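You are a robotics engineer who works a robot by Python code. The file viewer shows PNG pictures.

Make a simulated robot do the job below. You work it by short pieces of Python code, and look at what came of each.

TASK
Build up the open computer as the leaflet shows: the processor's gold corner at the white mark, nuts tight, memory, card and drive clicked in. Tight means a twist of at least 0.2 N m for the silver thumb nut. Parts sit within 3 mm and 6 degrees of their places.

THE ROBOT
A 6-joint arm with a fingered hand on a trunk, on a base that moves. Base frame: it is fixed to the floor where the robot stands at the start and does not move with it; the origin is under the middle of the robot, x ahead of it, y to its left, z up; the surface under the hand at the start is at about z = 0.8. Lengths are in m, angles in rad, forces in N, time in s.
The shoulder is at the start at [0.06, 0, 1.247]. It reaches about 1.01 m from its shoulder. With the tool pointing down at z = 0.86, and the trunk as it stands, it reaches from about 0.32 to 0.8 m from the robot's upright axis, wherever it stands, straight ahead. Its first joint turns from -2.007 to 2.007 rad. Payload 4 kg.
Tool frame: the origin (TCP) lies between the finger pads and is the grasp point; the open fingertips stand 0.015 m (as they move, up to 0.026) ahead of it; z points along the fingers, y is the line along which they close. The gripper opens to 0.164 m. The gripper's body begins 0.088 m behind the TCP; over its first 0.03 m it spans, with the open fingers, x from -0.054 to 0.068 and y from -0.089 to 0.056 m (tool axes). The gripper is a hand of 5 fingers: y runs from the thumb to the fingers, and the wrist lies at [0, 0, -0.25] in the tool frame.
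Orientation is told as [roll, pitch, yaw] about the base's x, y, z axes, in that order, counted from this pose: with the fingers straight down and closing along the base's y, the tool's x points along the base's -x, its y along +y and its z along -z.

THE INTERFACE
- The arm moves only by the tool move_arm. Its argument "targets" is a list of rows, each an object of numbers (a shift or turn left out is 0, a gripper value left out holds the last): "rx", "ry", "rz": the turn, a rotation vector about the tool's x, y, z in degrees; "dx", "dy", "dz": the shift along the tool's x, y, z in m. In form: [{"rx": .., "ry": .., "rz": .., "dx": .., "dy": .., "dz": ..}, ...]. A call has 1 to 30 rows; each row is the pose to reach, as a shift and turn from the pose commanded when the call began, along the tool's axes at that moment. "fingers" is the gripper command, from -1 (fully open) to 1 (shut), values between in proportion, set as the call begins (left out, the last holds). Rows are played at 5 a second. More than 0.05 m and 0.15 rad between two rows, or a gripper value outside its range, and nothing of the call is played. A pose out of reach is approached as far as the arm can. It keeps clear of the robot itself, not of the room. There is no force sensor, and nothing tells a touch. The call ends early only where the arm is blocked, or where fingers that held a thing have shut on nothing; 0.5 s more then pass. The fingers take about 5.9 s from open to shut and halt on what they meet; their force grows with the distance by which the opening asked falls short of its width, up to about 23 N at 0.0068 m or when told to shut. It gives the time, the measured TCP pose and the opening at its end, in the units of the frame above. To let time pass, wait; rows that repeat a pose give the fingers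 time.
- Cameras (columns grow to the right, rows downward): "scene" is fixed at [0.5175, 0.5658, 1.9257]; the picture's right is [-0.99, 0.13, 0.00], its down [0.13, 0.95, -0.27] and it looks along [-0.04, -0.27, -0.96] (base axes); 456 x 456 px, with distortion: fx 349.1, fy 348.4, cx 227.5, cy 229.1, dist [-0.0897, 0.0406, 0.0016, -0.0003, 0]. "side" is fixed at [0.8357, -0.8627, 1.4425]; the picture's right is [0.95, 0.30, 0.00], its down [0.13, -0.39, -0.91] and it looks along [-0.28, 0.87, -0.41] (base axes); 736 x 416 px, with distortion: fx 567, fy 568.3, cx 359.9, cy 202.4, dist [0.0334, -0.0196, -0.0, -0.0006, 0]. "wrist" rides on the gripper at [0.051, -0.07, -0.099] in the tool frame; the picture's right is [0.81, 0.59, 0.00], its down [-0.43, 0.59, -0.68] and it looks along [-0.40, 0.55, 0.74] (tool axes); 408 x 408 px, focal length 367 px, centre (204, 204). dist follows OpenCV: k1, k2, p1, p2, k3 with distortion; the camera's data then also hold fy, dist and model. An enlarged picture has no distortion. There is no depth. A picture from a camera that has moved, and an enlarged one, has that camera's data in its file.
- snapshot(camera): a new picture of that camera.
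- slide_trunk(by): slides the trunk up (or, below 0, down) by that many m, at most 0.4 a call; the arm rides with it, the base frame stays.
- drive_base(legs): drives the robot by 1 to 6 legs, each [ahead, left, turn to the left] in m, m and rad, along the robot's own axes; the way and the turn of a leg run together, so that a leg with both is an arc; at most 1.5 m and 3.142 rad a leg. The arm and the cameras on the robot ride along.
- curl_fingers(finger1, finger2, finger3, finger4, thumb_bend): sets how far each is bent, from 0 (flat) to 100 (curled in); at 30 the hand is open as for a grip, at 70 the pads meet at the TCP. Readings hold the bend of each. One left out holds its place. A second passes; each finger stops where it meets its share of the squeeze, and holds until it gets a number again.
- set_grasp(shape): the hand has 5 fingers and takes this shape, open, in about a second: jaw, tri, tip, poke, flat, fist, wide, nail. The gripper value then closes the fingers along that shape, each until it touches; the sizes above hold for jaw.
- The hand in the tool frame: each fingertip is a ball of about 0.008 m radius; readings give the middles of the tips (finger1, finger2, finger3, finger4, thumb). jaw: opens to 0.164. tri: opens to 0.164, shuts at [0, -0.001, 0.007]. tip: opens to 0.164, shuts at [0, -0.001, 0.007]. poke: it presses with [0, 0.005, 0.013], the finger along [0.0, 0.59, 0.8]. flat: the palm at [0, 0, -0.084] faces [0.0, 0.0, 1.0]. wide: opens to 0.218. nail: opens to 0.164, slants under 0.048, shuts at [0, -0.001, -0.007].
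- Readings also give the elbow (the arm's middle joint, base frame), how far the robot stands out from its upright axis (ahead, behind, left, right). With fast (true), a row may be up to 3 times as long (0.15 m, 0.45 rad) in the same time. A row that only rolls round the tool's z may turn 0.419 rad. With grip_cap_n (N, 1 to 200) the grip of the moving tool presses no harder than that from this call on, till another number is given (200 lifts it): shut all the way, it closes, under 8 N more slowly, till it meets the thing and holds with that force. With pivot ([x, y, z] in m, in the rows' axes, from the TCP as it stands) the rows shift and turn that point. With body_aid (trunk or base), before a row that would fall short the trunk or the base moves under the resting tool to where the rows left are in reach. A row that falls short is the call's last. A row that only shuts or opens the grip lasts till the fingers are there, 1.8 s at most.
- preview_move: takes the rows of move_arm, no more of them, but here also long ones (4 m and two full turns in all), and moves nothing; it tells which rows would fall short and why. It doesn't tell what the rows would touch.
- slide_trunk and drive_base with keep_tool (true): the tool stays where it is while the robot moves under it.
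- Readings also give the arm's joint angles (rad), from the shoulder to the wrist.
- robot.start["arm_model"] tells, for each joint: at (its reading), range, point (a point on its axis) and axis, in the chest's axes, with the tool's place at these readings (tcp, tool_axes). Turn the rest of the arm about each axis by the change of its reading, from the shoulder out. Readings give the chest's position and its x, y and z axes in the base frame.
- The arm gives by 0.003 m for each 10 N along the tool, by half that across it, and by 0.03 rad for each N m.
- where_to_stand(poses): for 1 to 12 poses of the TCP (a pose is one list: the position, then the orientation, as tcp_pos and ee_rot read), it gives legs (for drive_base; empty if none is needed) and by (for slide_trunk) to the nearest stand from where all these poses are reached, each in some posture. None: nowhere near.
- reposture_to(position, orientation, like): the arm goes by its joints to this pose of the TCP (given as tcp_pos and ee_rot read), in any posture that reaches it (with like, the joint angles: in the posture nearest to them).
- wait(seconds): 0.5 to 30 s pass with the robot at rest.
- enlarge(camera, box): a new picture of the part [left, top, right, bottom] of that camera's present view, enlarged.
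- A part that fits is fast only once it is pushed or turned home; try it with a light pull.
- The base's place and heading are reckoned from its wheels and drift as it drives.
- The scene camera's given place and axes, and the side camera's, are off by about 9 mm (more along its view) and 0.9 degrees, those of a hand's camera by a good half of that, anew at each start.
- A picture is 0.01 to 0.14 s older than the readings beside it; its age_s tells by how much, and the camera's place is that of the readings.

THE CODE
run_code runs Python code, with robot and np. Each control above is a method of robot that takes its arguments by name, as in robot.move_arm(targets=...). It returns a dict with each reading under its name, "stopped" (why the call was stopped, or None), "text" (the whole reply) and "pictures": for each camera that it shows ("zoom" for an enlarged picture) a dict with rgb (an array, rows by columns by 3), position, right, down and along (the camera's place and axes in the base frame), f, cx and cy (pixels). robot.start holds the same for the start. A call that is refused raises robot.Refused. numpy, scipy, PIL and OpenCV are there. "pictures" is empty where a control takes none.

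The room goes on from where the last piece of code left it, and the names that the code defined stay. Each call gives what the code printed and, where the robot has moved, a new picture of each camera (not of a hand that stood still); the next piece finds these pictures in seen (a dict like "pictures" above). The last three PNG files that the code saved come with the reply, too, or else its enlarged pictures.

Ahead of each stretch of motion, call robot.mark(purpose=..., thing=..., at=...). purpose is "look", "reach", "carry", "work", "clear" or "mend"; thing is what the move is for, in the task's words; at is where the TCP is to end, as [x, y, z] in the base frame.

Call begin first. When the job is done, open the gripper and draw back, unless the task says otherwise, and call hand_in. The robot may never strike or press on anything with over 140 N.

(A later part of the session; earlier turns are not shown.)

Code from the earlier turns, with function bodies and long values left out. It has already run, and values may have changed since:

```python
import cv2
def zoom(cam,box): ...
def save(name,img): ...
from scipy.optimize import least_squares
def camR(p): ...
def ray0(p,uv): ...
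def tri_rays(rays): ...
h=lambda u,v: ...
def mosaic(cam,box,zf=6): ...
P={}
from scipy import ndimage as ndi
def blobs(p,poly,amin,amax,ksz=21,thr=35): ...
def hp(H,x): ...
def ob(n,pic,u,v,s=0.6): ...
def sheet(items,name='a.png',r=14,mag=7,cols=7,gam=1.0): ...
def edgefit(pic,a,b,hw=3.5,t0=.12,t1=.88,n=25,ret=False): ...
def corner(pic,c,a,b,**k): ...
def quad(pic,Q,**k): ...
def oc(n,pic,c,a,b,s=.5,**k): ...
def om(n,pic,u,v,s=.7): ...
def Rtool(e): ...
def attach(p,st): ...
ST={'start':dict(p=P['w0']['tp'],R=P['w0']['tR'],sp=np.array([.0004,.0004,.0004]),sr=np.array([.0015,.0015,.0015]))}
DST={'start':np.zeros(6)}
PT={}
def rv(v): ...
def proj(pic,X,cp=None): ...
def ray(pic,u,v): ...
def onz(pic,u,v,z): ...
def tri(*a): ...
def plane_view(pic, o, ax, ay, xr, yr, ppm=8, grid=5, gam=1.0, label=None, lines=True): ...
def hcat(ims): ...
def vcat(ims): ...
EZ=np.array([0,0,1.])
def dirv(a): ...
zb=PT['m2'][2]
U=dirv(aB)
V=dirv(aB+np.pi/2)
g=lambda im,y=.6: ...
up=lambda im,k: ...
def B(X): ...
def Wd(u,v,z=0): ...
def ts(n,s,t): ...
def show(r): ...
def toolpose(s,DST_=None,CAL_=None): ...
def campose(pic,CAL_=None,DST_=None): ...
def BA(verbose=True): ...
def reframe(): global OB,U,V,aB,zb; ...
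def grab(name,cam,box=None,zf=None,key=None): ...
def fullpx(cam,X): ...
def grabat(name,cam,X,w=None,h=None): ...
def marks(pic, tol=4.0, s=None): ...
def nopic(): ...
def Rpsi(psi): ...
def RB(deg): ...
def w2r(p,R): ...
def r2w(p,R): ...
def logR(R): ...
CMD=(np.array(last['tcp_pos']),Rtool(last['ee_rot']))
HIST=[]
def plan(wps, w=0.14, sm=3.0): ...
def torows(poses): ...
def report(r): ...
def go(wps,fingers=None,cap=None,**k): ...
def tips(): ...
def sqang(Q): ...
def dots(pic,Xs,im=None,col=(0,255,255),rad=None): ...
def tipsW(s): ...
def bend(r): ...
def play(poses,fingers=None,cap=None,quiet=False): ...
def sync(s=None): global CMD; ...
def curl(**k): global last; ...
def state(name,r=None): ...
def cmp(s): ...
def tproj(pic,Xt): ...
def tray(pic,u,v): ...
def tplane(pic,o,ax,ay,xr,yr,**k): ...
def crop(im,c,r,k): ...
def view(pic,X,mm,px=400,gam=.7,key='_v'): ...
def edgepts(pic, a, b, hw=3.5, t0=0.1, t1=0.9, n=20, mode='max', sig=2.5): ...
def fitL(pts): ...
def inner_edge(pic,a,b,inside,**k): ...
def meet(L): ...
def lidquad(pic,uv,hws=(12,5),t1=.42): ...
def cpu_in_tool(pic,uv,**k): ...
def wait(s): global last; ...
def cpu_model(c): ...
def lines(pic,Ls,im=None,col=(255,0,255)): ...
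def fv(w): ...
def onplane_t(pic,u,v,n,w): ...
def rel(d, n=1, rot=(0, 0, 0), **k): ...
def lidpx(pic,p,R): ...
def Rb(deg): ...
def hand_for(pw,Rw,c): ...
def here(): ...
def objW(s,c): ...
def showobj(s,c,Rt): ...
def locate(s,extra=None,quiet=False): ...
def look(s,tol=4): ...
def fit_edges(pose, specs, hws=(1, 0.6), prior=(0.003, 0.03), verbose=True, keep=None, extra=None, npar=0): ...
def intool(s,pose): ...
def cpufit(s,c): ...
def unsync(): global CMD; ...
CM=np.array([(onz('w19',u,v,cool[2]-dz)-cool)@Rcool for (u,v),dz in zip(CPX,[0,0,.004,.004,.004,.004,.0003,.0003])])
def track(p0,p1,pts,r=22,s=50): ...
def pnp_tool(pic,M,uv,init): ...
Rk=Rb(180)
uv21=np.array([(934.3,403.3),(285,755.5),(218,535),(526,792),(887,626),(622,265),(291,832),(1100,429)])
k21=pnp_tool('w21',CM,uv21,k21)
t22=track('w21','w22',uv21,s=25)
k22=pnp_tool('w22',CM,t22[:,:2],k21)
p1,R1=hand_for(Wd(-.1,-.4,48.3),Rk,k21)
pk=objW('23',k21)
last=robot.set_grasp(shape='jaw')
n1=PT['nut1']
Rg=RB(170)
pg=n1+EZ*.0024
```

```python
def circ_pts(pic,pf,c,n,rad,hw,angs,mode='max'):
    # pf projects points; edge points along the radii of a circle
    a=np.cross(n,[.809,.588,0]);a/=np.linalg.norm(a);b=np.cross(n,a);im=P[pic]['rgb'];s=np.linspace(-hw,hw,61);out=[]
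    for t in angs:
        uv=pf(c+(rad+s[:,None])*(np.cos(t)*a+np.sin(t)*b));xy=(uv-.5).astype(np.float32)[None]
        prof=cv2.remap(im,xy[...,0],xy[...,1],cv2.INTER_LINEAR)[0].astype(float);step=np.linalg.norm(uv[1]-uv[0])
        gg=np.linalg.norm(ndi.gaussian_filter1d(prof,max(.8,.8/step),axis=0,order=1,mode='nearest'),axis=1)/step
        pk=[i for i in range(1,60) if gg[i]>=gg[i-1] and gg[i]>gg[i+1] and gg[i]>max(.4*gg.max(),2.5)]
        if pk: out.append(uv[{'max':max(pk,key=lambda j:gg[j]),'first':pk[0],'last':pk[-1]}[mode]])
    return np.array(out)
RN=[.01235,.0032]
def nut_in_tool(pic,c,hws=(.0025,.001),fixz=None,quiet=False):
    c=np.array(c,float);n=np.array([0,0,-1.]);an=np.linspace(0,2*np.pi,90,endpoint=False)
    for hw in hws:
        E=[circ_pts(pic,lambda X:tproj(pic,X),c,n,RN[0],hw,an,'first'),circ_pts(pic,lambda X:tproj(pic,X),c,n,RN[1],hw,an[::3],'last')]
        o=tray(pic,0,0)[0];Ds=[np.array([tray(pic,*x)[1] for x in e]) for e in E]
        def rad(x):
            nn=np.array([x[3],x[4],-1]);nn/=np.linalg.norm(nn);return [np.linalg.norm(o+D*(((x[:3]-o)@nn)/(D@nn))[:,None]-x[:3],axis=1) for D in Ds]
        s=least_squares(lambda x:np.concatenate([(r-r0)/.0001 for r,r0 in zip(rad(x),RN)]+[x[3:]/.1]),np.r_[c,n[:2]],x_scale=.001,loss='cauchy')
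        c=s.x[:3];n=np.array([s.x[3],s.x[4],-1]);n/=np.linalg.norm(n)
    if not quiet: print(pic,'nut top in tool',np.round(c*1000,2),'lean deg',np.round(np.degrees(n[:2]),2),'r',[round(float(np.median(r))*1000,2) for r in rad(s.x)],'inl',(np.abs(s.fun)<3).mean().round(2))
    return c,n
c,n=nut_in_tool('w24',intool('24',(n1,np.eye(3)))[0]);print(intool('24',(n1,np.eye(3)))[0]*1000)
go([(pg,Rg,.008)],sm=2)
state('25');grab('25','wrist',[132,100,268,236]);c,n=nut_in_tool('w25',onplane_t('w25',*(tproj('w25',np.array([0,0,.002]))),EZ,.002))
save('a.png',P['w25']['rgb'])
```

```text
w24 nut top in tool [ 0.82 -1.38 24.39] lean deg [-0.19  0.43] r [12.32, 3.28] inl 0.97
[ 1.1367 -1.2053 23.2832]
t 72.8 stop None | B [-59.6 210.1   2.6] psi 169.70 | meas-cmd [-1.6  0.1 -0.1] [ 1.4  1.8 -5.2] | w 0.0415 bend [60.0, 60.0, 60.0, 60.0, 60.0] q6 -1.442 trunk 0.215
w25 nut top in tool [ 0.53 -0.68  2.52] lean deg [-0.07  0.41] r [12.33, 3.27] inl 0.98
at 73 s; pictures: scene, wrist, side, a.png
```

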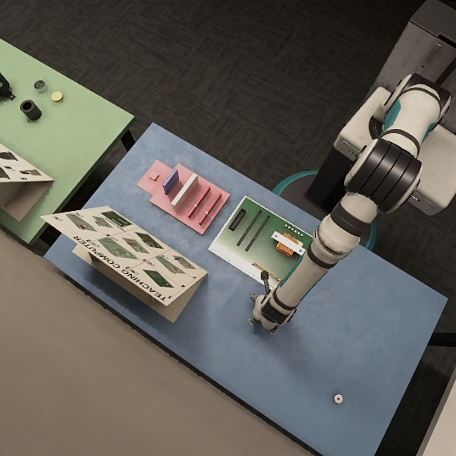

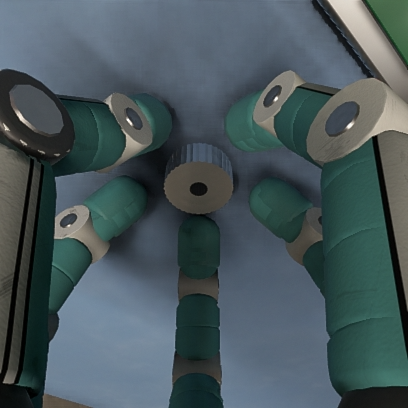

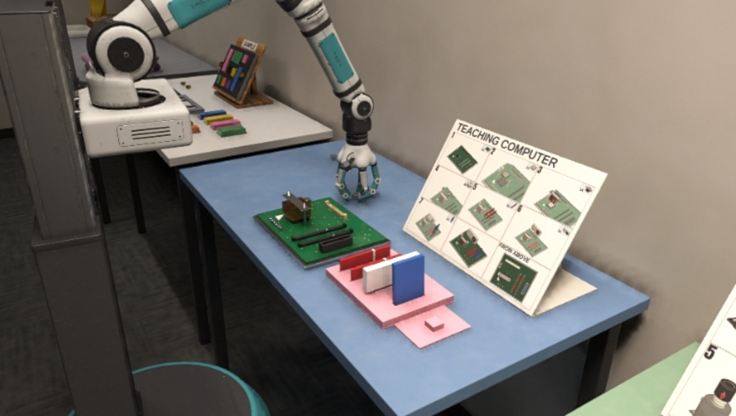

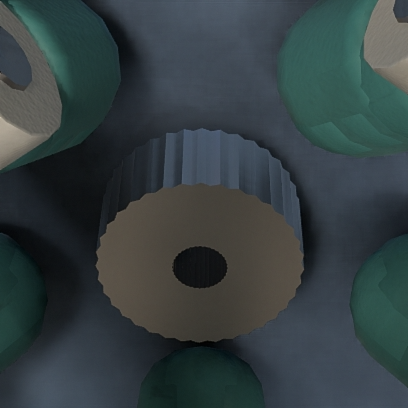

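```python
RN[:]=[.01231,.00327]
play([CMD],fingers=1);tips()
state('26');grab('26','wrist',[132,100,268,236]);c,n=nut_in_tool('w26',c)
assert .018<last['grip_width']<.028 and np.abs(n[:2]).max()<.1
sB=PT['studB'];print(B(sB));R1=RB(230);p1=sB+EZ*.021-R1@c
robot.mark(purpose='carry',thing='silver thumb nut',at=(p1-EZ*.006).tolist())
p0,R0_=here()
go([(p0+EZ*.03,RB(175),.02),(p0+EZ*.085-V*.02,RB(190),.035),(p1+EZ*.022,R1,.035),(p1,R1,.010)]);tips()
look('27');c,n=nut_in_tool('w27',c);grabat('27','side',sB)
def nutW(s,c,n):
    p,R=toolpose(s);cw=p+R@c;nw=R@n;print('nut top B',np.round(B(cw),2),'bottom B',np.round(B(cw-nw*.016),2),'lean U,V deg',np.round(np.degrees([nw@U,nw@V]),2));return cw,nw
def ring(c,n,r):
    a=np.cross(n,[1,0,0]);a/=np.linalg.norm(a);b=np.cross(n,a);t=np.linspace(0,2*np.pi,50)[:,None];return c+r*(np.cos(t)*a+np.sin(t)*b)
def nutlines(cw,nw): return [ring(cw,nw,.0124),ring(cw-nw*.0115,nw,.0124),ring(cw-nw*.016,nw,.008)]
cw,nw=nutW('27',c,n)
k=view('s27',sB+EZ*.012,35,600);save('a.png',hcat([lines(k,nutlines(cw,nw)),lines(view('w27',sB+EZ*.012,25,600,key='_w'),nutlines(cw,nw),dots('_w',[sB]))]))
```

```text
t 74.5 stop None | B [-59.6 210.    2.8] psi 169.70 | meas-cmd [-1.6 -0.1  0.1] [ 1.4  1.8 -5.2] | w 0.0195 bend [66.0, 66.0, 66.0, 67.0, 65.0] q6 -1.442 trunk 0.215
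tips [[15.2, -7.4, 6.3], [9.9, 14.9, 5.8], [-10.3, 12.9, 6.0], [-14.2, -4.1, 5.7], [-1.3, -16.6, 6.5]]
w26 nut top in tool [0.85 0.04 1.23] lean deg [-0.77  0.78] r [12.26, 3.28] inl 0.76
[43.9992  0.0066 61.4718]
t 78.0 stop None | B [43.3  2.1 82.9] psi -129.96 | meas-cmd [-0.1  1.5 -0.8] [-1.9 -2.3  0.6] | w 0.0195 bend [66.0, 66.0, 66.0, 67.0, 65.0] q6 -2.782 trunk 0.215
tips [[16.9, -6.3, 5.5], [9.9, 14.9, 5.8], [-10.3, 12.9, 6.0], [-14.8, -4.5, 5.3], [-1.3, -16.6, 6.5]]
w27 8 marks; offset [-1.65  1.35  6.81]
w27 9 marks; offset [-0.   -0.    6.91]
n 9 rms 0.48 sd [0.14 0.08 0.08 0.93 1.63 0.42]
27 true B [45.18  0.67 83.48] psi -129.88 tilt [ 3.3 -1.7] | true-TC [ 2.2  -1.39  0.28] [-1.6 -3.4  2. ]
w27 nut top in tool [ 0.97 -0.05  1.04] lean deg [-0.76  0.79] r [12.25, 3.29] inl 0.77
nut top B [45.96  0.08 82.44] bottom B [46.32  0.09 66.45] lean U,V deg [-1.28 -0.03]
at 78 s; pictures: scene, wrist, side, a.png
```

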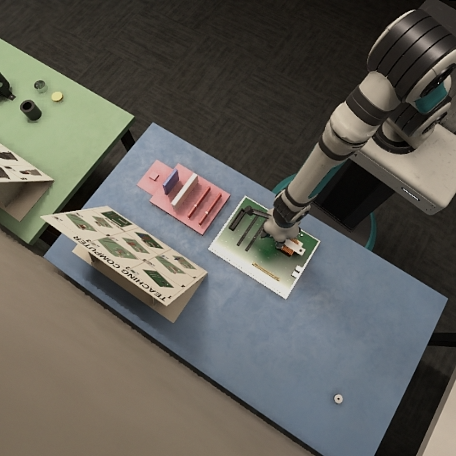

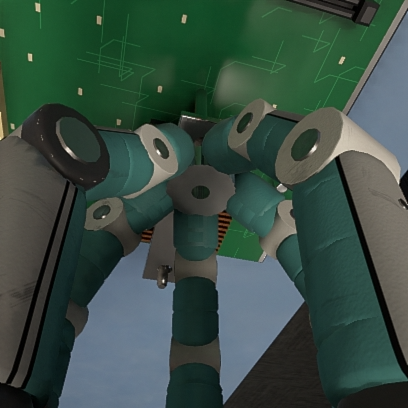

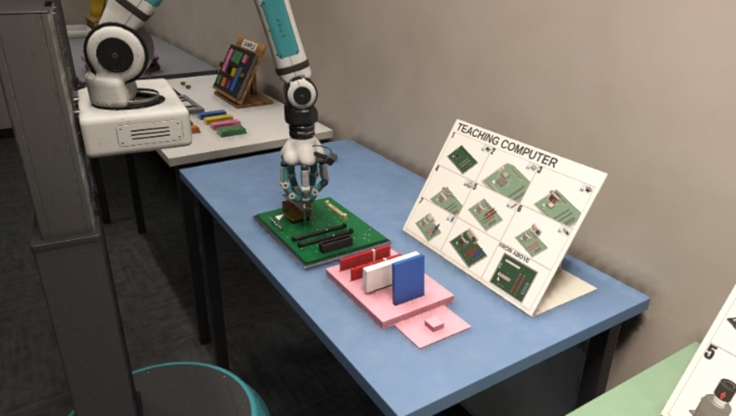

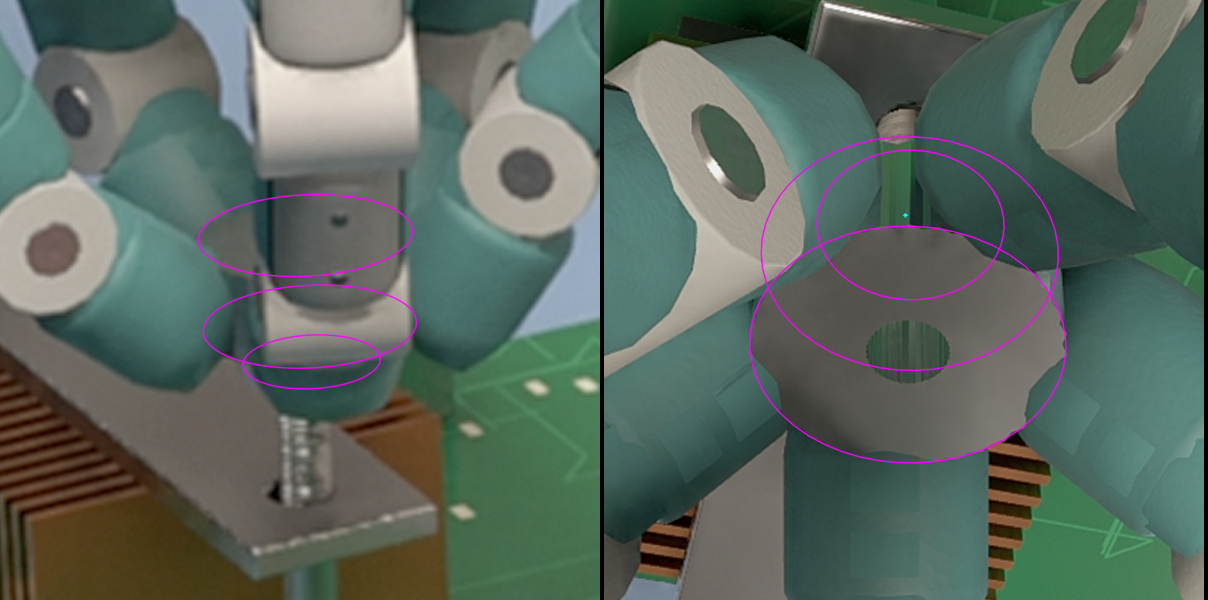

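```python
Bm=np.stack([U,V,EZ]);sh=np.array([-0.0391+.0587*.73,0.0739+.0587*.684,1.248])
prev=None
for h_ in HIST:
    tc=h_[2] if len(h_)>2 else h_[0];r=h_[1];rad=tc[0]-sh;rad[2]=0;D=np.linalg.norm(rad);rad/=D;M=np.stack([rad,np.cross(EZ,rad),EZ])
    ss=[s for s in ST if s in DST and 'tc' in ST[s] and np.allclose(ST[s]['tc'][0],tc[0],atol=1e-6)]
    t='';
    if ss: p,R=w2r(*toolpose(ss[0]));t=f"{ss[0]:>3} true {np.round(M@(p-tc[0])*1000,1)} {np.round(M@logR(R@tc[1].T)*1000,1)}"
    print('%.2f'%D,'move',np.round(M@(tc[0]-prev)*1000,1) if prev is not None else '','read',np.round(M@(np.array(r['tcp_pos'])-tc[0])*1000,1),t);prev=tc[0]
```

```text
0.71 move  read [-2.2 -3.2  2.1]   2 true [-0.8 -2.4  1.1] [ 5.5  2.4 -0.4]
0.70 move [-10.3   9.4 -70.4] read [-1.5 -1.3 -0.8]   3 true [-2.3 -2.2  0.4] [3.9 4.1 1. ]
0.70 move [1.  0.5 0.8] read [-0.3 -1.2  1.1] 
0.70 move [-0.1  0.1 20. ] read [-1.  -2.4  0.7]   5 true [-0.4 -1.7  0.6] [ 4.2 -1.2 -0.6]
0.69 move [ -1.9  -0.8 -22.3] read [-0.6 -0.5  0.4]   9 true [-0.8 -1.3  0.5] [ 1.  -3.3 -9.8]
0.71 move [11.2 -6.7 30. ] read [-0.9 -1.8 -1.6] 
0.70 move [ -1.7   0.8 -12.7] read [ 0.3 -3.1  0.2]  11 true [ 0.5 -2.4  0. ] [-3.7 -1.9 -6.5]
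0.69 move [-16.3  10.9   5.1] read [ 0.3 -2.  -0.4] 
0.69 move [ -0.    0.1 -22. ] read [-1.1 -1.2  0.1] 
0.69 move [ 2.8 -1.8 -0.6] read [ 0.2 -0.2  0.5] 
0.69 move [ 0. -0.  6.] read [-1.  -0.4 -0.3] 
0.36 move [-128.6  486.6   31.8] read [-2.4 -1.5 -0.4]  16 true [-2.9 -0.7 -0.1] [-4.1 -0.6 -1.8]
0.36 move [  4.   -0.9 -23.3] read [-0.5 -1.5 -0.1]  17 true [-0.7 -1.6  0.3] [-2.6 -1.8 -0.8]
0.36 move [-2.4  1.1 -1.4] read [-1.9 -1.4 -0.1]  18 true [-2.3 -0.9  0.1] [-3.2 -0.6 -1.8]
0.37 move [ 9.7 15.6 86.5] read [-1.2 -1.   0.7] 
0.57 move [247.9 177.5 -94.5] read [-2.7 -0.2  1.5]  19 true [-2.6 -1.3  1.2] [-0.7 -1.4  1.3]
0.57 move [0. 0. 0.] read [-2.8 -1.5 -1.1]  19 true [-2.6 -1.3  1.2] [-0.7 -1.4  1.3]
0.35 move [-135.5 -299.9   50.9] read [-0.7 -0.  -0.8]  21 true [0.1 0.3 0.3] [-0.5 -1.  -0.2]
0.35 move [-0.3 -0.7 -9.7] read [-0.9  0.7  0.8]  22 true [-1.1  0.1  0.8] [ 0.9 -1.7 -1.4]
0.35 move [  0.5  -0.2 -15.3] read [-1.  -0.3  2.3]  23 true [-1.6 -0.3  2. ] [ 2.1 -1.8 -2.9]
0.55 move [202.5  67.3 -14.8] read [-0.2  0.6 -0.6] 
0.55 move [ -0.   0. -22.] read [-1.5  1.2  0.4] 
0.55 move [0. 0. 0.] read [-1.6  1.2  0.6] 
0.36 move [-161.8 -167.1   81. ] read [ 0.1 -0.3 -0.3]  27 true [-0.6 -2.5  0.3] [-3.7  0.4  2. ]
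at 78 s; pictures: none, as the robot has not moved
```

```python
p0,R0_=here();bt_=c-n*.016
p1=Wd(44.5,0,59.6)-R1@bt_
go([(p1+EZ*.003,R1,.003),(p1,R1,.002)],sm=2)
look('28');c,n=nut_in_tool('w28',c);grabat('28','side',sB);cw,nw=nutW('28',c,n);nopic()
```

```text
t 79.4 stop None | B [41.1  0.3 77.1] psi -129.97 | meas-cmd [-2.3 -0.3  0.5] [ 5.  -0.2  0.6] | w 0.0195 bend [66.0, 66.0, 66.0, 67.0, 65.0] q6 -2.805 trunk 0.215
w28 8 marks; offset [-1.56 -0.35  6.82]
w28 8 marks; offset [-0.01 -0.    6.84]
n 8 rms 0.51 sd [0.14 0.07 0.07 0.89 1.81 0.41]
28 true B [42.91  0.62 77.42] psi -129.89 tilt [0.2 4.8] | true-TC [ 1.72 -1.34  1.06] [ 3.2 -3.5  4. ]
w28 nut top in tool [0.87 0.19 1.33] lean deg [-0.77  0.58] r [12.26, 3.28] inl 0.75
nut top B [43.46 -0.08 76.09] bottom B [43.73 -0.02 60.09] lean U,V deg [-0.97 -0.22]
at 79 s; pictures: scene, wrist, side, n.png
```

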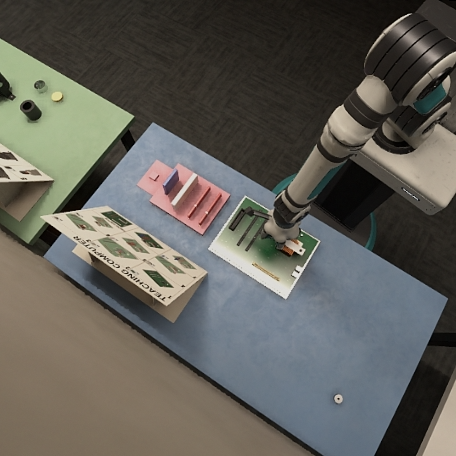

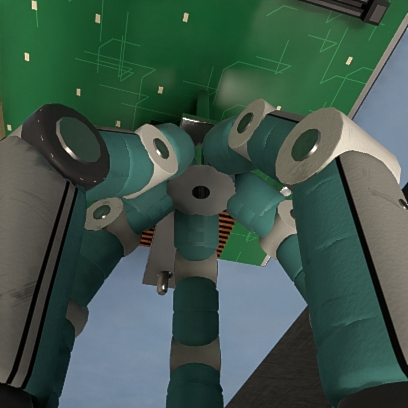

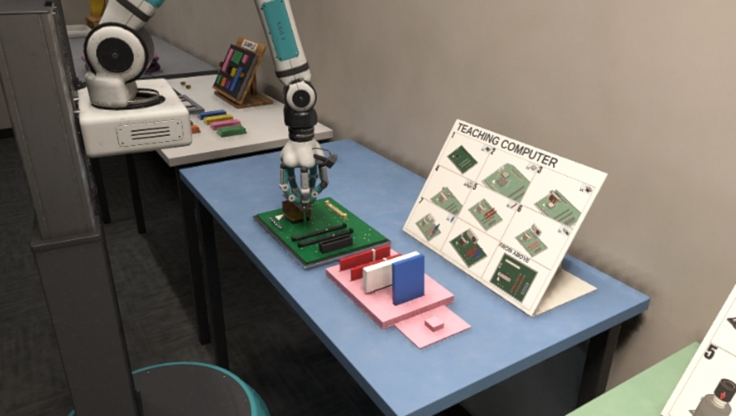

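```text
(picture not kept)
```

```python
robot.mark(purpose='work',thing='silver thumb nut',at=Wd(44,0,67).tolist())
rel([0,0,3],3)
look('29');c,n=nut_in_tool('w29',c);cw,nw=nutW('29',c,n);nopic()
def spin(ang,dz,ecc=(0,0),step=.40,dxy=(0,0)):
    # roll about the tool's z (rad, + = clockwise from above), eased, feeding dz (mm, + = down)
    N=max(2,int(np.ceil(abs(ang)/step+1)));w=np.ones(N);w[0]=w[-1]=.5;f=np.cumsum(w)/w.sum();e=np.array([ecc[0],ecc[1],0])*.001
    return [(CMD[0]+CMD[1]@(e-rv([0,0,ang*a])@e+[0,0,dz*.001*a])+(dxy[0]*U+dxy[1]*V)*.001*a,CMD[1]@rv([0,0,ang*a])) for a in f]
print(robot.preview_move(targets=torows(spin(5.6,1,(.5,.1))))['text'][:200])
```

```text
t 80.2 stop None | B [42.5  1.6 76. ] psi -129.97 | meas-cmd [-0.4  1.   1.6] [ 0.2 -0.1 -1.4] | w 0.0195 bend [66.0, 66.0, 66.0, 67.0, 65.0] q6 -2.805 trunk 0.215
w29 8 marks; offset [-0.57  1.54  6.94]
w29 8 marks; offset [-0.   -0.    6.83]
n 8 rms 0.5 sd [0.14 0.07 0.07 0.88 1.79 0.41]
29 true B [42.85  0.33 75.24] psi -129.87 tilt [-0.7  3.9] | true-TC [ 1.67 -1.64  1.87] [ 2.2 -2.6  4.2]
w29 nut top in tool [1.   0.01 1.14] lean deg [-0.93  0.48] r [12.26, 3.28] inl 0.77
nut top B [43.62 -0.31 74.09] bottom B [43.89 -0.32 58.09] lean U,V deg [-0.98  0.  ]
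would fall short: row 9, 10, 11, 12, 13, 14, 15 (row 9: joint 6 at its end (1 is at the shoulder); short by 0.002 m and 2.513 rad; another posture of the arm reaches the last pose; with body_aid the r
at 80 s; pictures: scene, wrist, side, n.png
```

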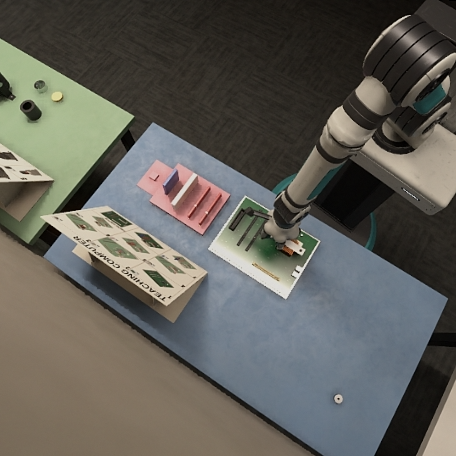

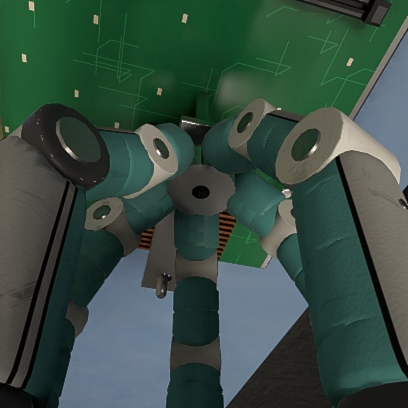

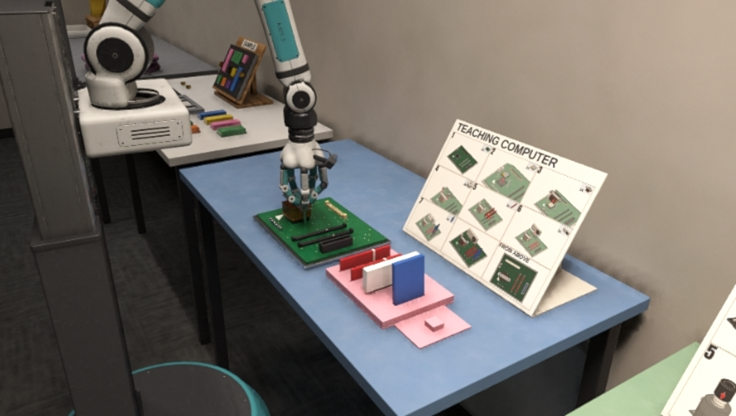

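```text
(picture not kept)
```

```python
def torows(poses):
    rows=[];prev=np.zeros(3)
    for p,R in poses:
        d=CMD[1].T@(p-CMD[0]);a=logR(CMD[1].T@R);t=np.linalg.norm(a)
        if t>1e-6: a=min([a,a-2*np.pi*a/t],key=lambda x:np.linalg.norm(x-prev))
        prev=a;rows.append(dict(zip(('dx','dy','dz','rx','ry','rz'),[round(float(x),6) for x in np.r_[d,np.degrees(a)]])))
    return rows
rows=torows(spin(5.6,1,(.5,.1)));print(rows[-1]);print(robot.preview_move(targets=rows)['text'][:400])
print(robot.preview_move(targets=torows(spin(3.0,1,(.5,.1))))['text'][:200])
```

```text
{'dx': 4.9e-05, 'dy': 0.000338, 'dz': 0.001, 'rx': 0.0, 'ry': 0.0, 'rz': 320.856365}
every row is in reach
fingertips at the last pose, as now bent (base frame): [[0.333, 0.287, 0.881], [0.314, 0.277, 0.881], [0.3, 0.291, 0.882], [0.308, 0.308, 0.882], [0.327, 0.306, 0.882]]
every row is in reach
fingertips at the last pose, as now bent (base frame): [[0.305, 0.307, 0.882], [0.327, 0.307, 0.882], [0.332, 0.288, 0.881], [0.316, 0.277, 0.881], [0.301, 0.288, 0.882]]
at 80 s; pictures: scene, wrist, side
```

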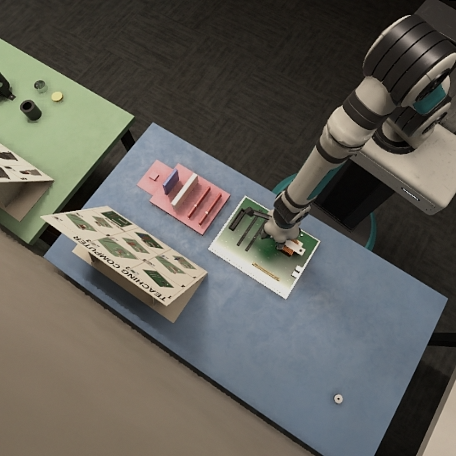

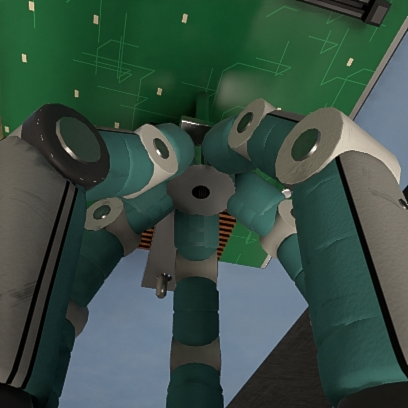

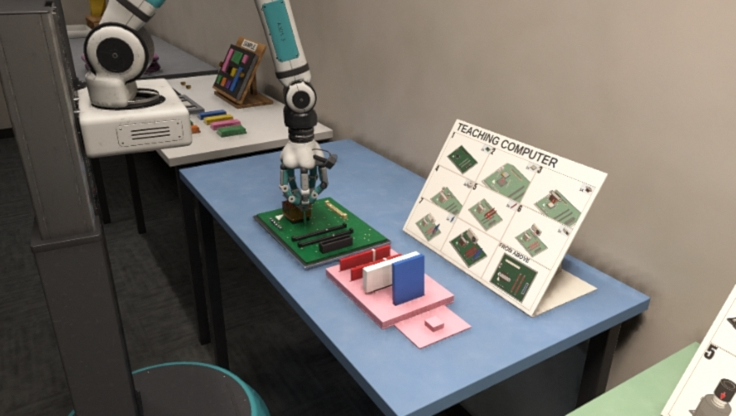

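```python
play(spin(5.6,1.5,(.6,.1)));tips()
look('30');c,n=nut_in_tool('w30',c);cw,nw=nutW('30',c,n);grabat('30','side',sB)
k=view('s30',sB+EZ*.002,35,500);save('a.png',hcat([lines(k,nutlines(cw,nw))]+[P[view('w'+s,cw,20,500)]['rgb'] for s in('29','30')]))
```

```text
t 83.9 stop None | B [41.9 -1.  73.4] psi -90.95 | meas-cmd [-0.8 -1.  -0.3] [ 0.2  6.2 -3.8] | w 0.0195 bend [66.0, 66.0, 66.0, 67.0, 65.0] q6 2.779 trunk 0.215
tips [[16.9, -6.3, 5.5], [9.9, 14.9, 5.8], [-10.3, 12.9, 6.0], [-14.1, -5.1, 5.8], [-1.3, -16.6, 6.5]]
w30 5 marks; offset [-0.75 -1.81  6.67]
w30 6 marks; offset [-0.01  0.    6.67]
n 6 rms 0.59 sd [0.2  0.11 0.07 1.34 2.83 0.37]
30 true B [42.37  0.47 73.14] psi -90.70 tilt [-4.2  5.5] | true-TC [ 1.4  -1.15  1.28] [3.8 0.9 4.8]
w30 nut top in tool [0.77 0.34 1.61] lean deg [-0.23  0.49] r [12.24, 3.28] inl 0.75
nut top B [43.13  0.13 71.53] bottom B [43.13  0.35 55.53] lean U,V deg [ 0.  -0.8]
at 84 s; pictures: scene, wrist, side, a.png
```

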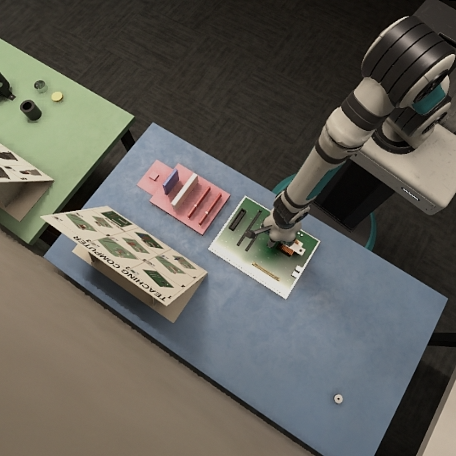

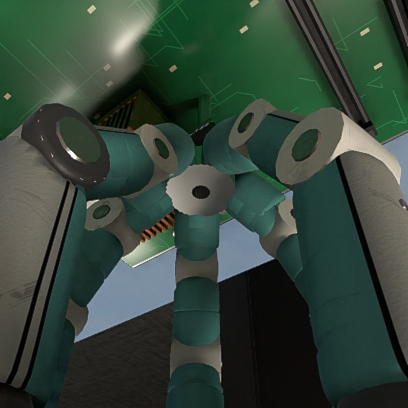

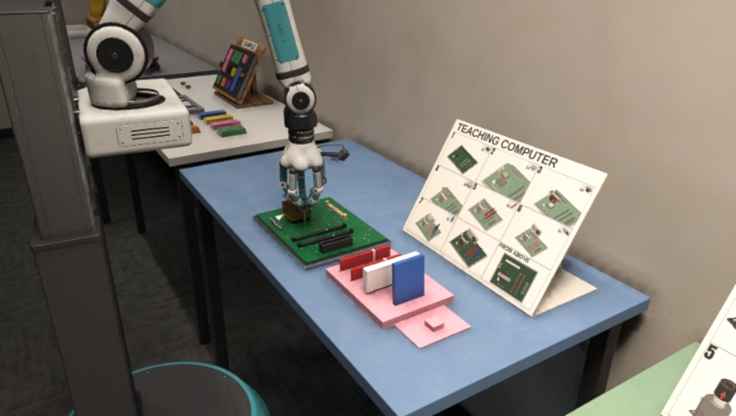

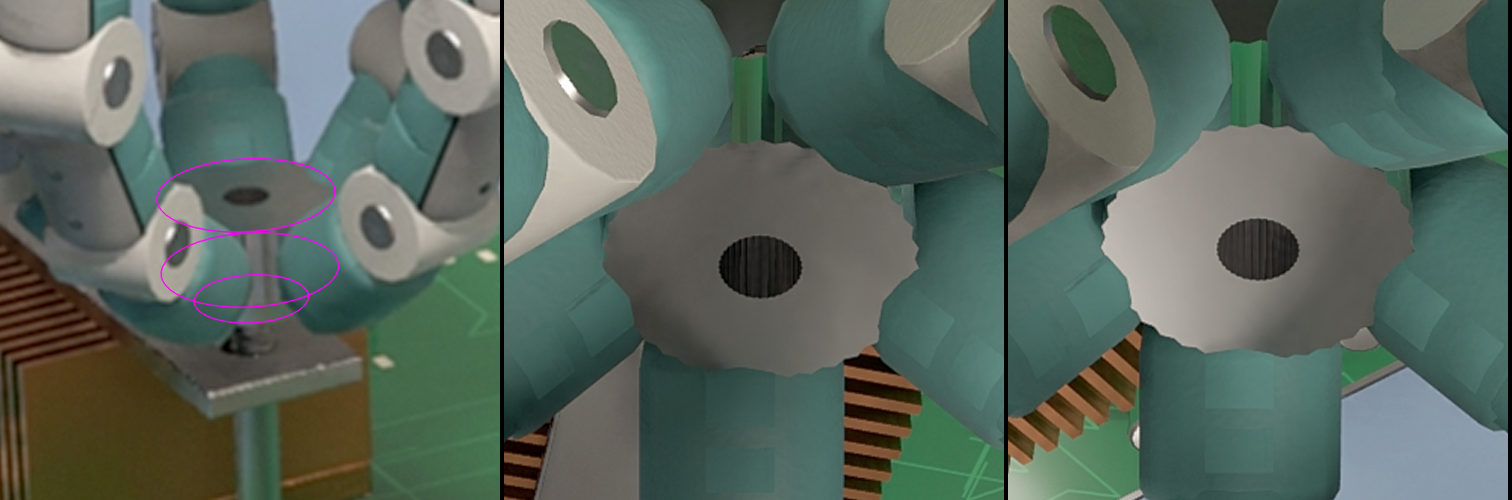

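```python
play([CMD],fingers=fv(.036));tips()
play(spin(-5.6,0,dxy=(1.2,-.3)))
look('31');c,n=nut_in_tool('w31',intool('31',(Wd(44,0,71.5),np.eye(3)))[0]);cw,nw=nutW('31',c,n);grabat('31','side',sB)
k=view('s31',sB+EZ*.002,35,500);save('a.png',hcat([lines(k,nutlines(cw,nw)),lines(view('w31',cw,20,500),nutlines(cw,nw))]))
```

```text
t 85.4 stop None | B [41.6 -1.3 73.8] psi -90.83 | meas-cmd [-0.8 -1.8  0.7] [-3.4  0.7 -2.3] | w 0.0353 bend [61.0, 61.0, 61.0, 61.0, 61.0] q6 2.779 trunk 0.215
tips [[25.4, -8.4, 7.5], [16.2, 21.2, 7.3], [-14.6, 21.5, 7.0], [-25.8, -7.7, 7.4], [0.3, -25.9, 7.1]]
t 89.0 stop None | B [42.5  0.1 72.2] psi -129.91 | meas-cmd [-1.1 -0.1 -0.9] [-0.4  1.9 -1.2] | w 0.0353 bend [61.0, 61.0, 61.0, 61.0, 61.0] q6 -2.838 trunk 0.215
w31 8 marks; offset [-0.47  1.05  7.02]
w31 8 marks; offset [-0.   -0.    6.98]
n 8 rms 0.56 sd [0.1  0.07 0.07 0.92 1.25 0.44]
31 true B [43.18 -0.88 72.29] psi -129.74 tilt [-6.8  4.1] | true-TC [ 1.02 -2.19  0.42] [2.4 3.5 6.5]
w31 nut top in tool [ 0.44 -1.71  2.38] lean deg [-0.95  0.21] r [12.31, 3.27] inl 0.95
nut top B [44.59  0.16 69.9 ] bottom B [44.72  0.1  53.9 ] lean U,V deg [-0.48  0.21]
at 89 s; pictures: scene, wrist, side, a.png
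```

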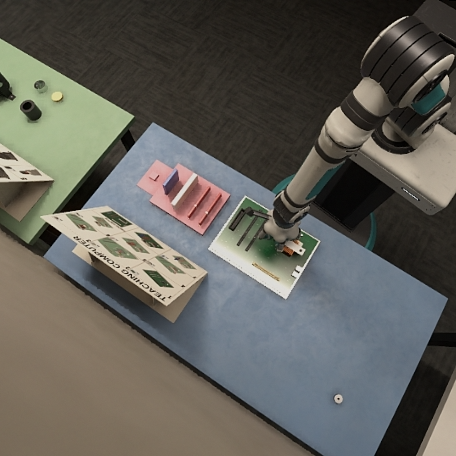

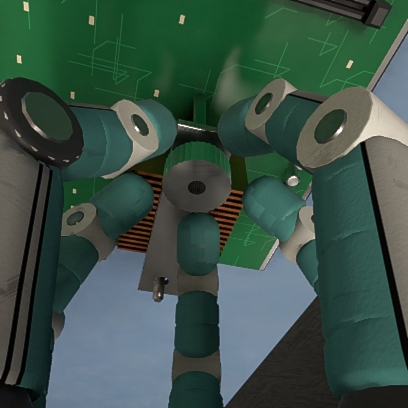

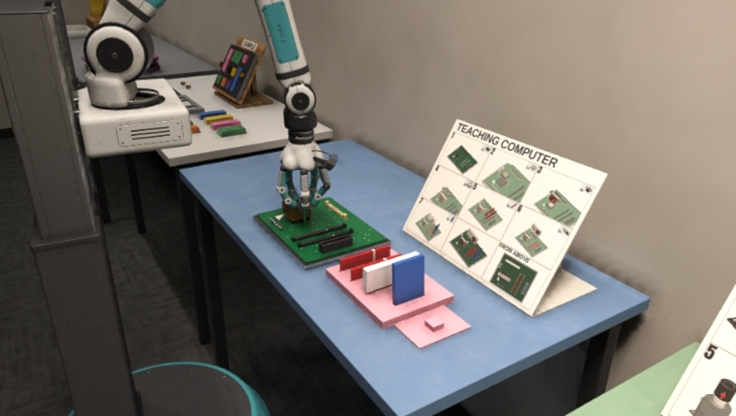

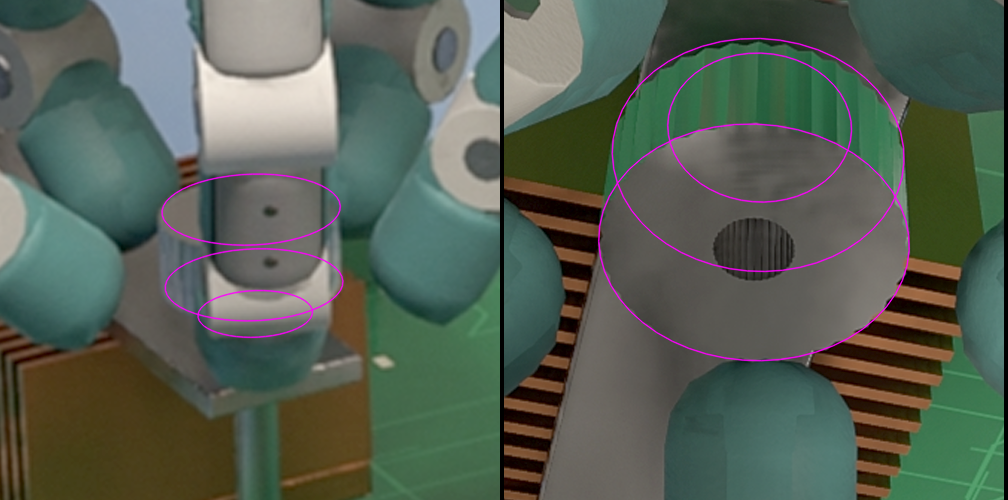

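```python
def nutz(s,c,stud):
    # height of the nut's top where the sight line through its middle passes the stud's axis
    p,R=toolpose(s);o,_=campose('w'+s);d=p+R@c-o;t=((stud-o)[:2]@d[:2])/(d[:2]@d[:2]);X=o+t*d;print('  on axis',np.round(B(X),2));return B(X)[2]
nutz('31',c,sB)
play([CMD],fingers=1);tips()
ps=spin(5.6,1.0,dxy=(.6,.6));ps=[(p-EZ*.0012*min(1,(i+1)/2),R) for i,(p,R) in enumerate(ps)]
play(ps);tips()
look('32');c,n=nut_in_tool('w32',c);cw,nw=nutW('32',c,n);nutz('32',c,sB);grabat('32','side',sB)
save('a.png',hcat([lines(view('s32',sB+EZ*.002,35,500),nutlines(cw,nw)),lines(view('w32',cw,20,500),nutlines(cw,nw)[:1])]))
```

```text
on axis [43.99  0.03 69.18]
t 90.6 stop None | B [42.8  0.3 72. ] psi -130.14 | meas-cmd [-0.4  1.2 -0.3] [ 2.5 -0.5 -6.9] | w 0.0178 bend [66.0, 66.0, 66.0, 66.0, 65.0] q6 -2.836 trunk 0.215
tips [[16.6, -6.2, 7.7], [8.7, 14.1, 6.7], [-11.3, 12.8, 6.3], [-14.2, -4.4, 6.7], [0.1, -17.4, 6.0]]
t 94.0 stop None | B [43.6 -0.1 69.5] psi -91.18 | meas-cmd [-0.2  0.2 -0.6] [ -2.9  -1.8 -10.1] | w 0.0179 bend [66.0, 66.0, 66.0, 66.0, 65.0] q6 2.777 trunk 0.215
tips [[16.6, -6.2, 7.7], [9.6, 14.4, 5.8], [-10.4, 13.2, 6.6], [-15.3, -5.1, 6.4], [0.1, -17.4, 6.0]]
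w32 5 marks; offset [ 0.07 -0.62  6.61]
w32 6 marks; offset [0.   0.   6.67]
n 6 rms 0.58 sd [0.23 0.1  0.13 1.35 3.29 0.49]
32 true B [43.77 -0.07 70.15] psi -89.98 tilt [-2.3  2.1] | true-TC [ 1.   -1.96  0.48] [ 0.5 -1.1 17.3]
w32 nut top in tool [ 0.04 -0.03  1.86] lean deg [-0.04  0.18] r [12.25, 3.28] inl 0.75
nut top B [43.81 -0.04 68.29] bottom B [43.78  0.05 52.29] lean U,V deg [ 0.09 -0.3 ]
  on axis [43.9   0.08 68.46]
at 94 s; pictures: scene, wrist, side, a.png
```

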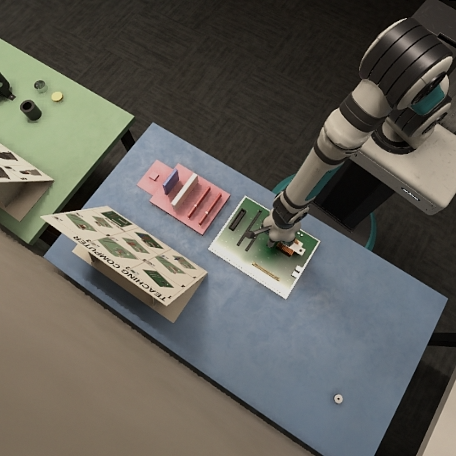

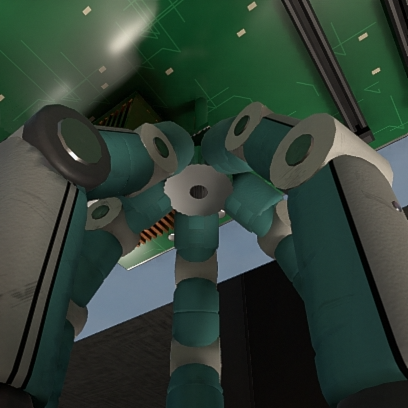

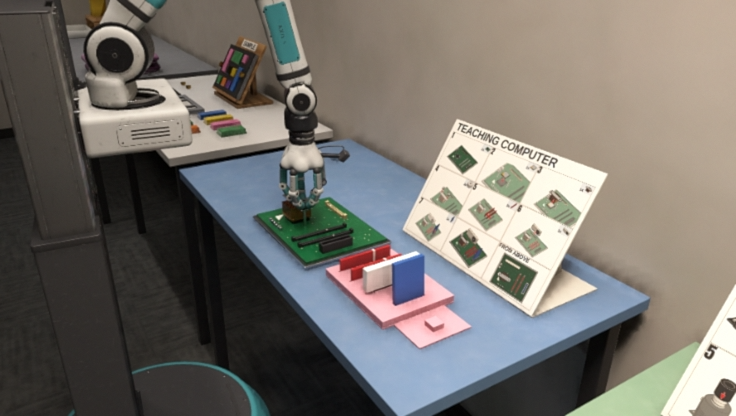

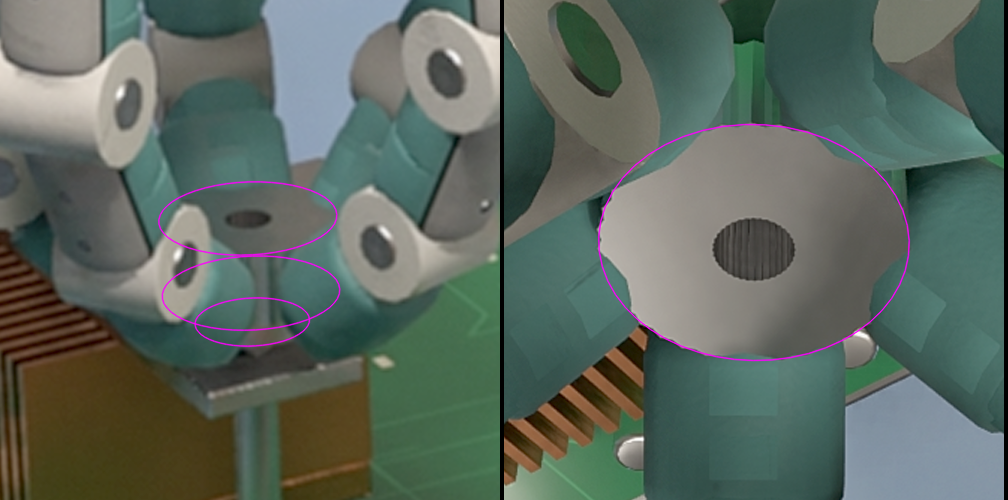

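```python
SN=[32]
def nxt(): SN[0]+=1;return str(SN[0])
def qlook(s,tol=4):
    import io,contextlib
    with contextlib.redirect_stdout(io.StringIO()): look(s,tol)
    cmp(s)
def backstroke(stud,ztop,ang=5.6):
    d=B(stud+EZ*0)-B(here()[0]);dz=B(here()[0])[2]-(ztop+2.8)
    play([CMD]+spin(-ang,dz,dxy=d[:2]*.8),fingers=fv(.034),quiet=True)
    s=nxt();qlook(s);X=stud.copy();X[2]=zb+ztop/1000
    c,n=nut_in_tool('w'+s,intool(s,(X,np.eye(3)))[0]);return nutz(s,c,stud)
def turnstroke(stud,ztop,ang=5.6,dz=1.2,step=.4,close=True,cap=None):
    play(([CMD] if close else [])+spin(ang,dz,step=step),fingers=1 if close else None,cap=cap);tips()
    s=nxt();qlook(s);X=stud.copy();X[2]=zb+(ztop-ang/6.28)/1000
    c,n=nut_in_tool('w'+s,intool(s,(X,np.eye(3)))[0]);return nutz(s,c,stud)
z=68.4
for i in range(2):
    z=backstroke(sB,z);print(last['clock']);z0=z
    z=turnstroke(sB,z)
    if z>z0-.3: break
s=str(SN[0]);grabat(s,'side',sB);save('a.png',P[view('s'+s,sB-EZ*.005,35,500)]['rgb'])
```

```text
33 true B [45.36  1.21 72.29] psi -130.13 tilt [-6.1 -1.3] | true-TC [ 2.38 -0.72  1.57] [-3.   2.7 -0.3]
w33 nut top in tool [-0.05  1.43  3.56] lean deg [-0.3   0.17] r [12.32, 3.26] inl 0.94
  on axis [43.99  0.05 68.27]
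98.5
t 102.9 stop None | B [43.3  1.2 70.4] psi -91.18 | meas-cmd [-2.1 -0.1 -0.7] [ 2.4 -5.1 -3.3] | w 0.0185 bend [67.0, 66.0, 66.0, 67.0, 66.0] q6 2.791 trunk 0.215
tips [[14.8, -6.0, 6.0], [10.0, 14.3, 5.7], [-12.3, 13.2, 5.2], [-15.1, -4.8, 6.0], [0.5, -14.3, 5.9]]
34 true B [43.75  1.13 70.56] psi -90.73 tilt [0.5 2.4] | true-TC [ 0.78 -0.82  1.04] [ 0.7 -3.8  4.3]
w34 nut top in tool [-0.15  1.42  3.47] lean deg [ 0.72 -0.35] r [12.27, 3.29] inl 0.72
  on axis [43.88  0.1  67.64]
35 true B [44.57 -0.97 70.1 ] psi -130.59 tilt [-5.4  0.3] | true-TC [ 1.43 -2.01  0.7 ] [-1.4  2.1 -8.3]
w35 nut top in tool [-0.84 -0.72  2.22] lean deg [-0.44  0.14] r [12.3, 3.29] inl 0.99
  on axis [43.99  0.05 67.41]
107.3
t 111.7 stop None | B [43.8 -0.5 66.8] psi -90.89 | meas-cmd [-0.8  0.5 -2.1] [ 6.9 -0.5  9.8] | w 0.0182 bend [67.0, 67.0, 66.0, 66.0, 66.0] q6 2.766 trunk 0.215
tips [[15.2, -5.1, 5.8], [9.3, 13.7, 4.4], [-8.9, 15.1, 6.2], [-15.8, -5.3, 6.9], [0.1, -15.5, 5.9]]
36 true B [45.01  0.16 68.31] psi -89.28 tilt [-1.6  7.2] | true-TC [ 1.86 -0.88  0.11] [ 5.7 -1.8 29.6]
w36 nut top in tool [-1.06  0.02  1.48] lean deg [0.18 0.17] r [12.24, 3.29] inl 0.71
  on axis [43.91  0.08 66.76]
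at 112 s; pictures: scene, wrist, side, a.png
```

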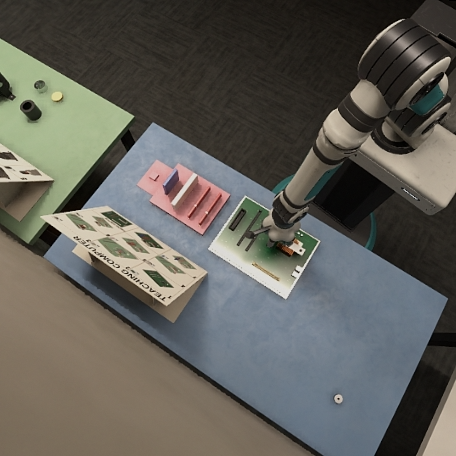

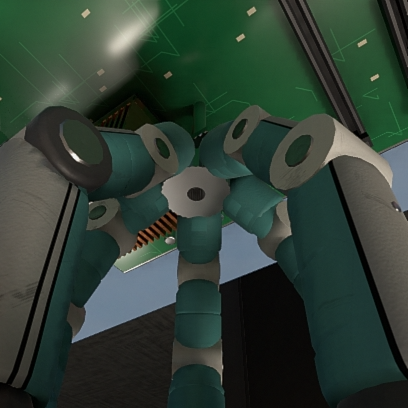

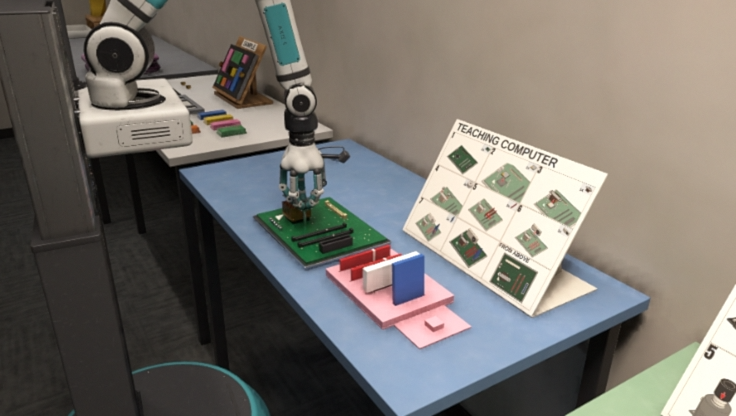

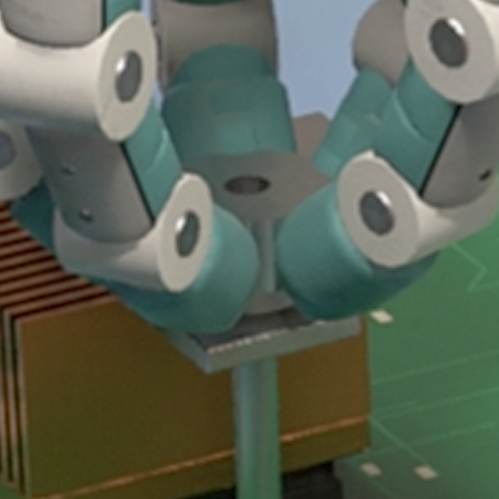

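```python
def backstroke(stud,ztop,ang=5.6):
    unsync();d=B(stud)-B(here()[0]);dz=B(here()[0])[2]-(ztop+3.2)
    play([CMD]+spin(-ang,dz,dxy=d[:2]),fingers=fv(.034),quiet=True)
    s=nxt();qlook(s);X=stud.copy();X[2]=zb+ztop/1000
    c,n=nut_in_tool('w'+s,intool(s,(X,np.eye(3)))[0]);return nutz(s,c,stud)
OFF=[1.3,-1.4,.7]
z=66.55
for i in range(2):
    z=backstroke(sB,z);z0=z
    z=turnstroke(sB,z,dz=.9)
    if z>z0-.3: break
s=str(SN[0]);grabat(s,'side',Wd(0,0,40))
save('a.png',hcat([P[view(k,Wd(0,0,35),60,600)]['rgb'] for k in('s24b','s'+s)]))
```

```text
37 true B [44.85 -0.16 69.68] psi -130.09 tilt [-5.2  3.8] | true-TC [ 2.14 -1.56  0.63] [2.1 1.9 0.4]
w37 nut top in tool [-0.23 -0.31  2.14] lean deg [-0.68  0.48] r [12.31, 3.27] inl 0.92
  on axis [43.99  0.05 66.51]
t 120.8 stop None | B [44.3  0.7 67.9] psi -90.89 | meas-cmd [-0.6  0.9 -0.9] [-2.7 -5.3  1.1] | w 0.0181 bend [67.0, 67.0, 65.0, 66.0, 66.0] q6 2.791 trunk 0.215
tips [[14.0, -5.2, 4.4], [8.2, 14.5, 6.0], [-10.9, 13.7, 6.8], [-17.0, -5.1, 6.2], [0.2, -15.7, 6.6]]
38 true B [45.72  0.08 68.02] psi -89.60 tilt [1.6 3.2] | true-TC [ 3.02 -1.31 -0.13] [ 1.6 -4.9 23.9]
w38 nut top in tool [-1.76 -0.12  2.08] lean deg [0.69 0.57] r [12.24, 3.28] inl 0.72
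  on axis [43.89  0.09 65.79]
39 true B [43.51 -0.95 68.67] psi -130.06 tilt [-8.1  2.6] | true-TC [ 0.82 -2.37  0.38] [0.9 4.7 0.9]
w39 nut top in tool [ 0.08 -1.43  2.46] lean deg [-0.54  0.41] r [12.3, 3.27] inl 0.94
  on axis [44.   -0.   65.64]
t 130.3 stop None | B [52.1  4.7 73.4] psi -90.83 | meas-cmd [8.5 5.7 5.6] [ 12.5 -13.2   1.5] | w 0.0143 bend [71.0, 71.0, 71.0, 69.0, 66.0] q6 2.796 trunk 0.215
tips [[6.7, -7.0, 3.1], [10.1, 2.3, 1.8], [6.5, 15.1, 3.4], [-9.8, -9.6, 3.7], [-0.4, -16.2, 7.1]]
40 true B [52.2   6.25 73.24] psi -90.66 tilt [ 9.  15.8] | true-TC [9.42 4.94 5.85] [ 14.3 -12.2   5.3]
w40 nut top in tool [-8.66  6.87  8.11] lean deg [ 0.51 -1.05] r [12.23, 3.28] inl 0.79
  on axis [43.92  0.08 65.63]
at 131 s; pictures: scene, wrist, side, a.png
```

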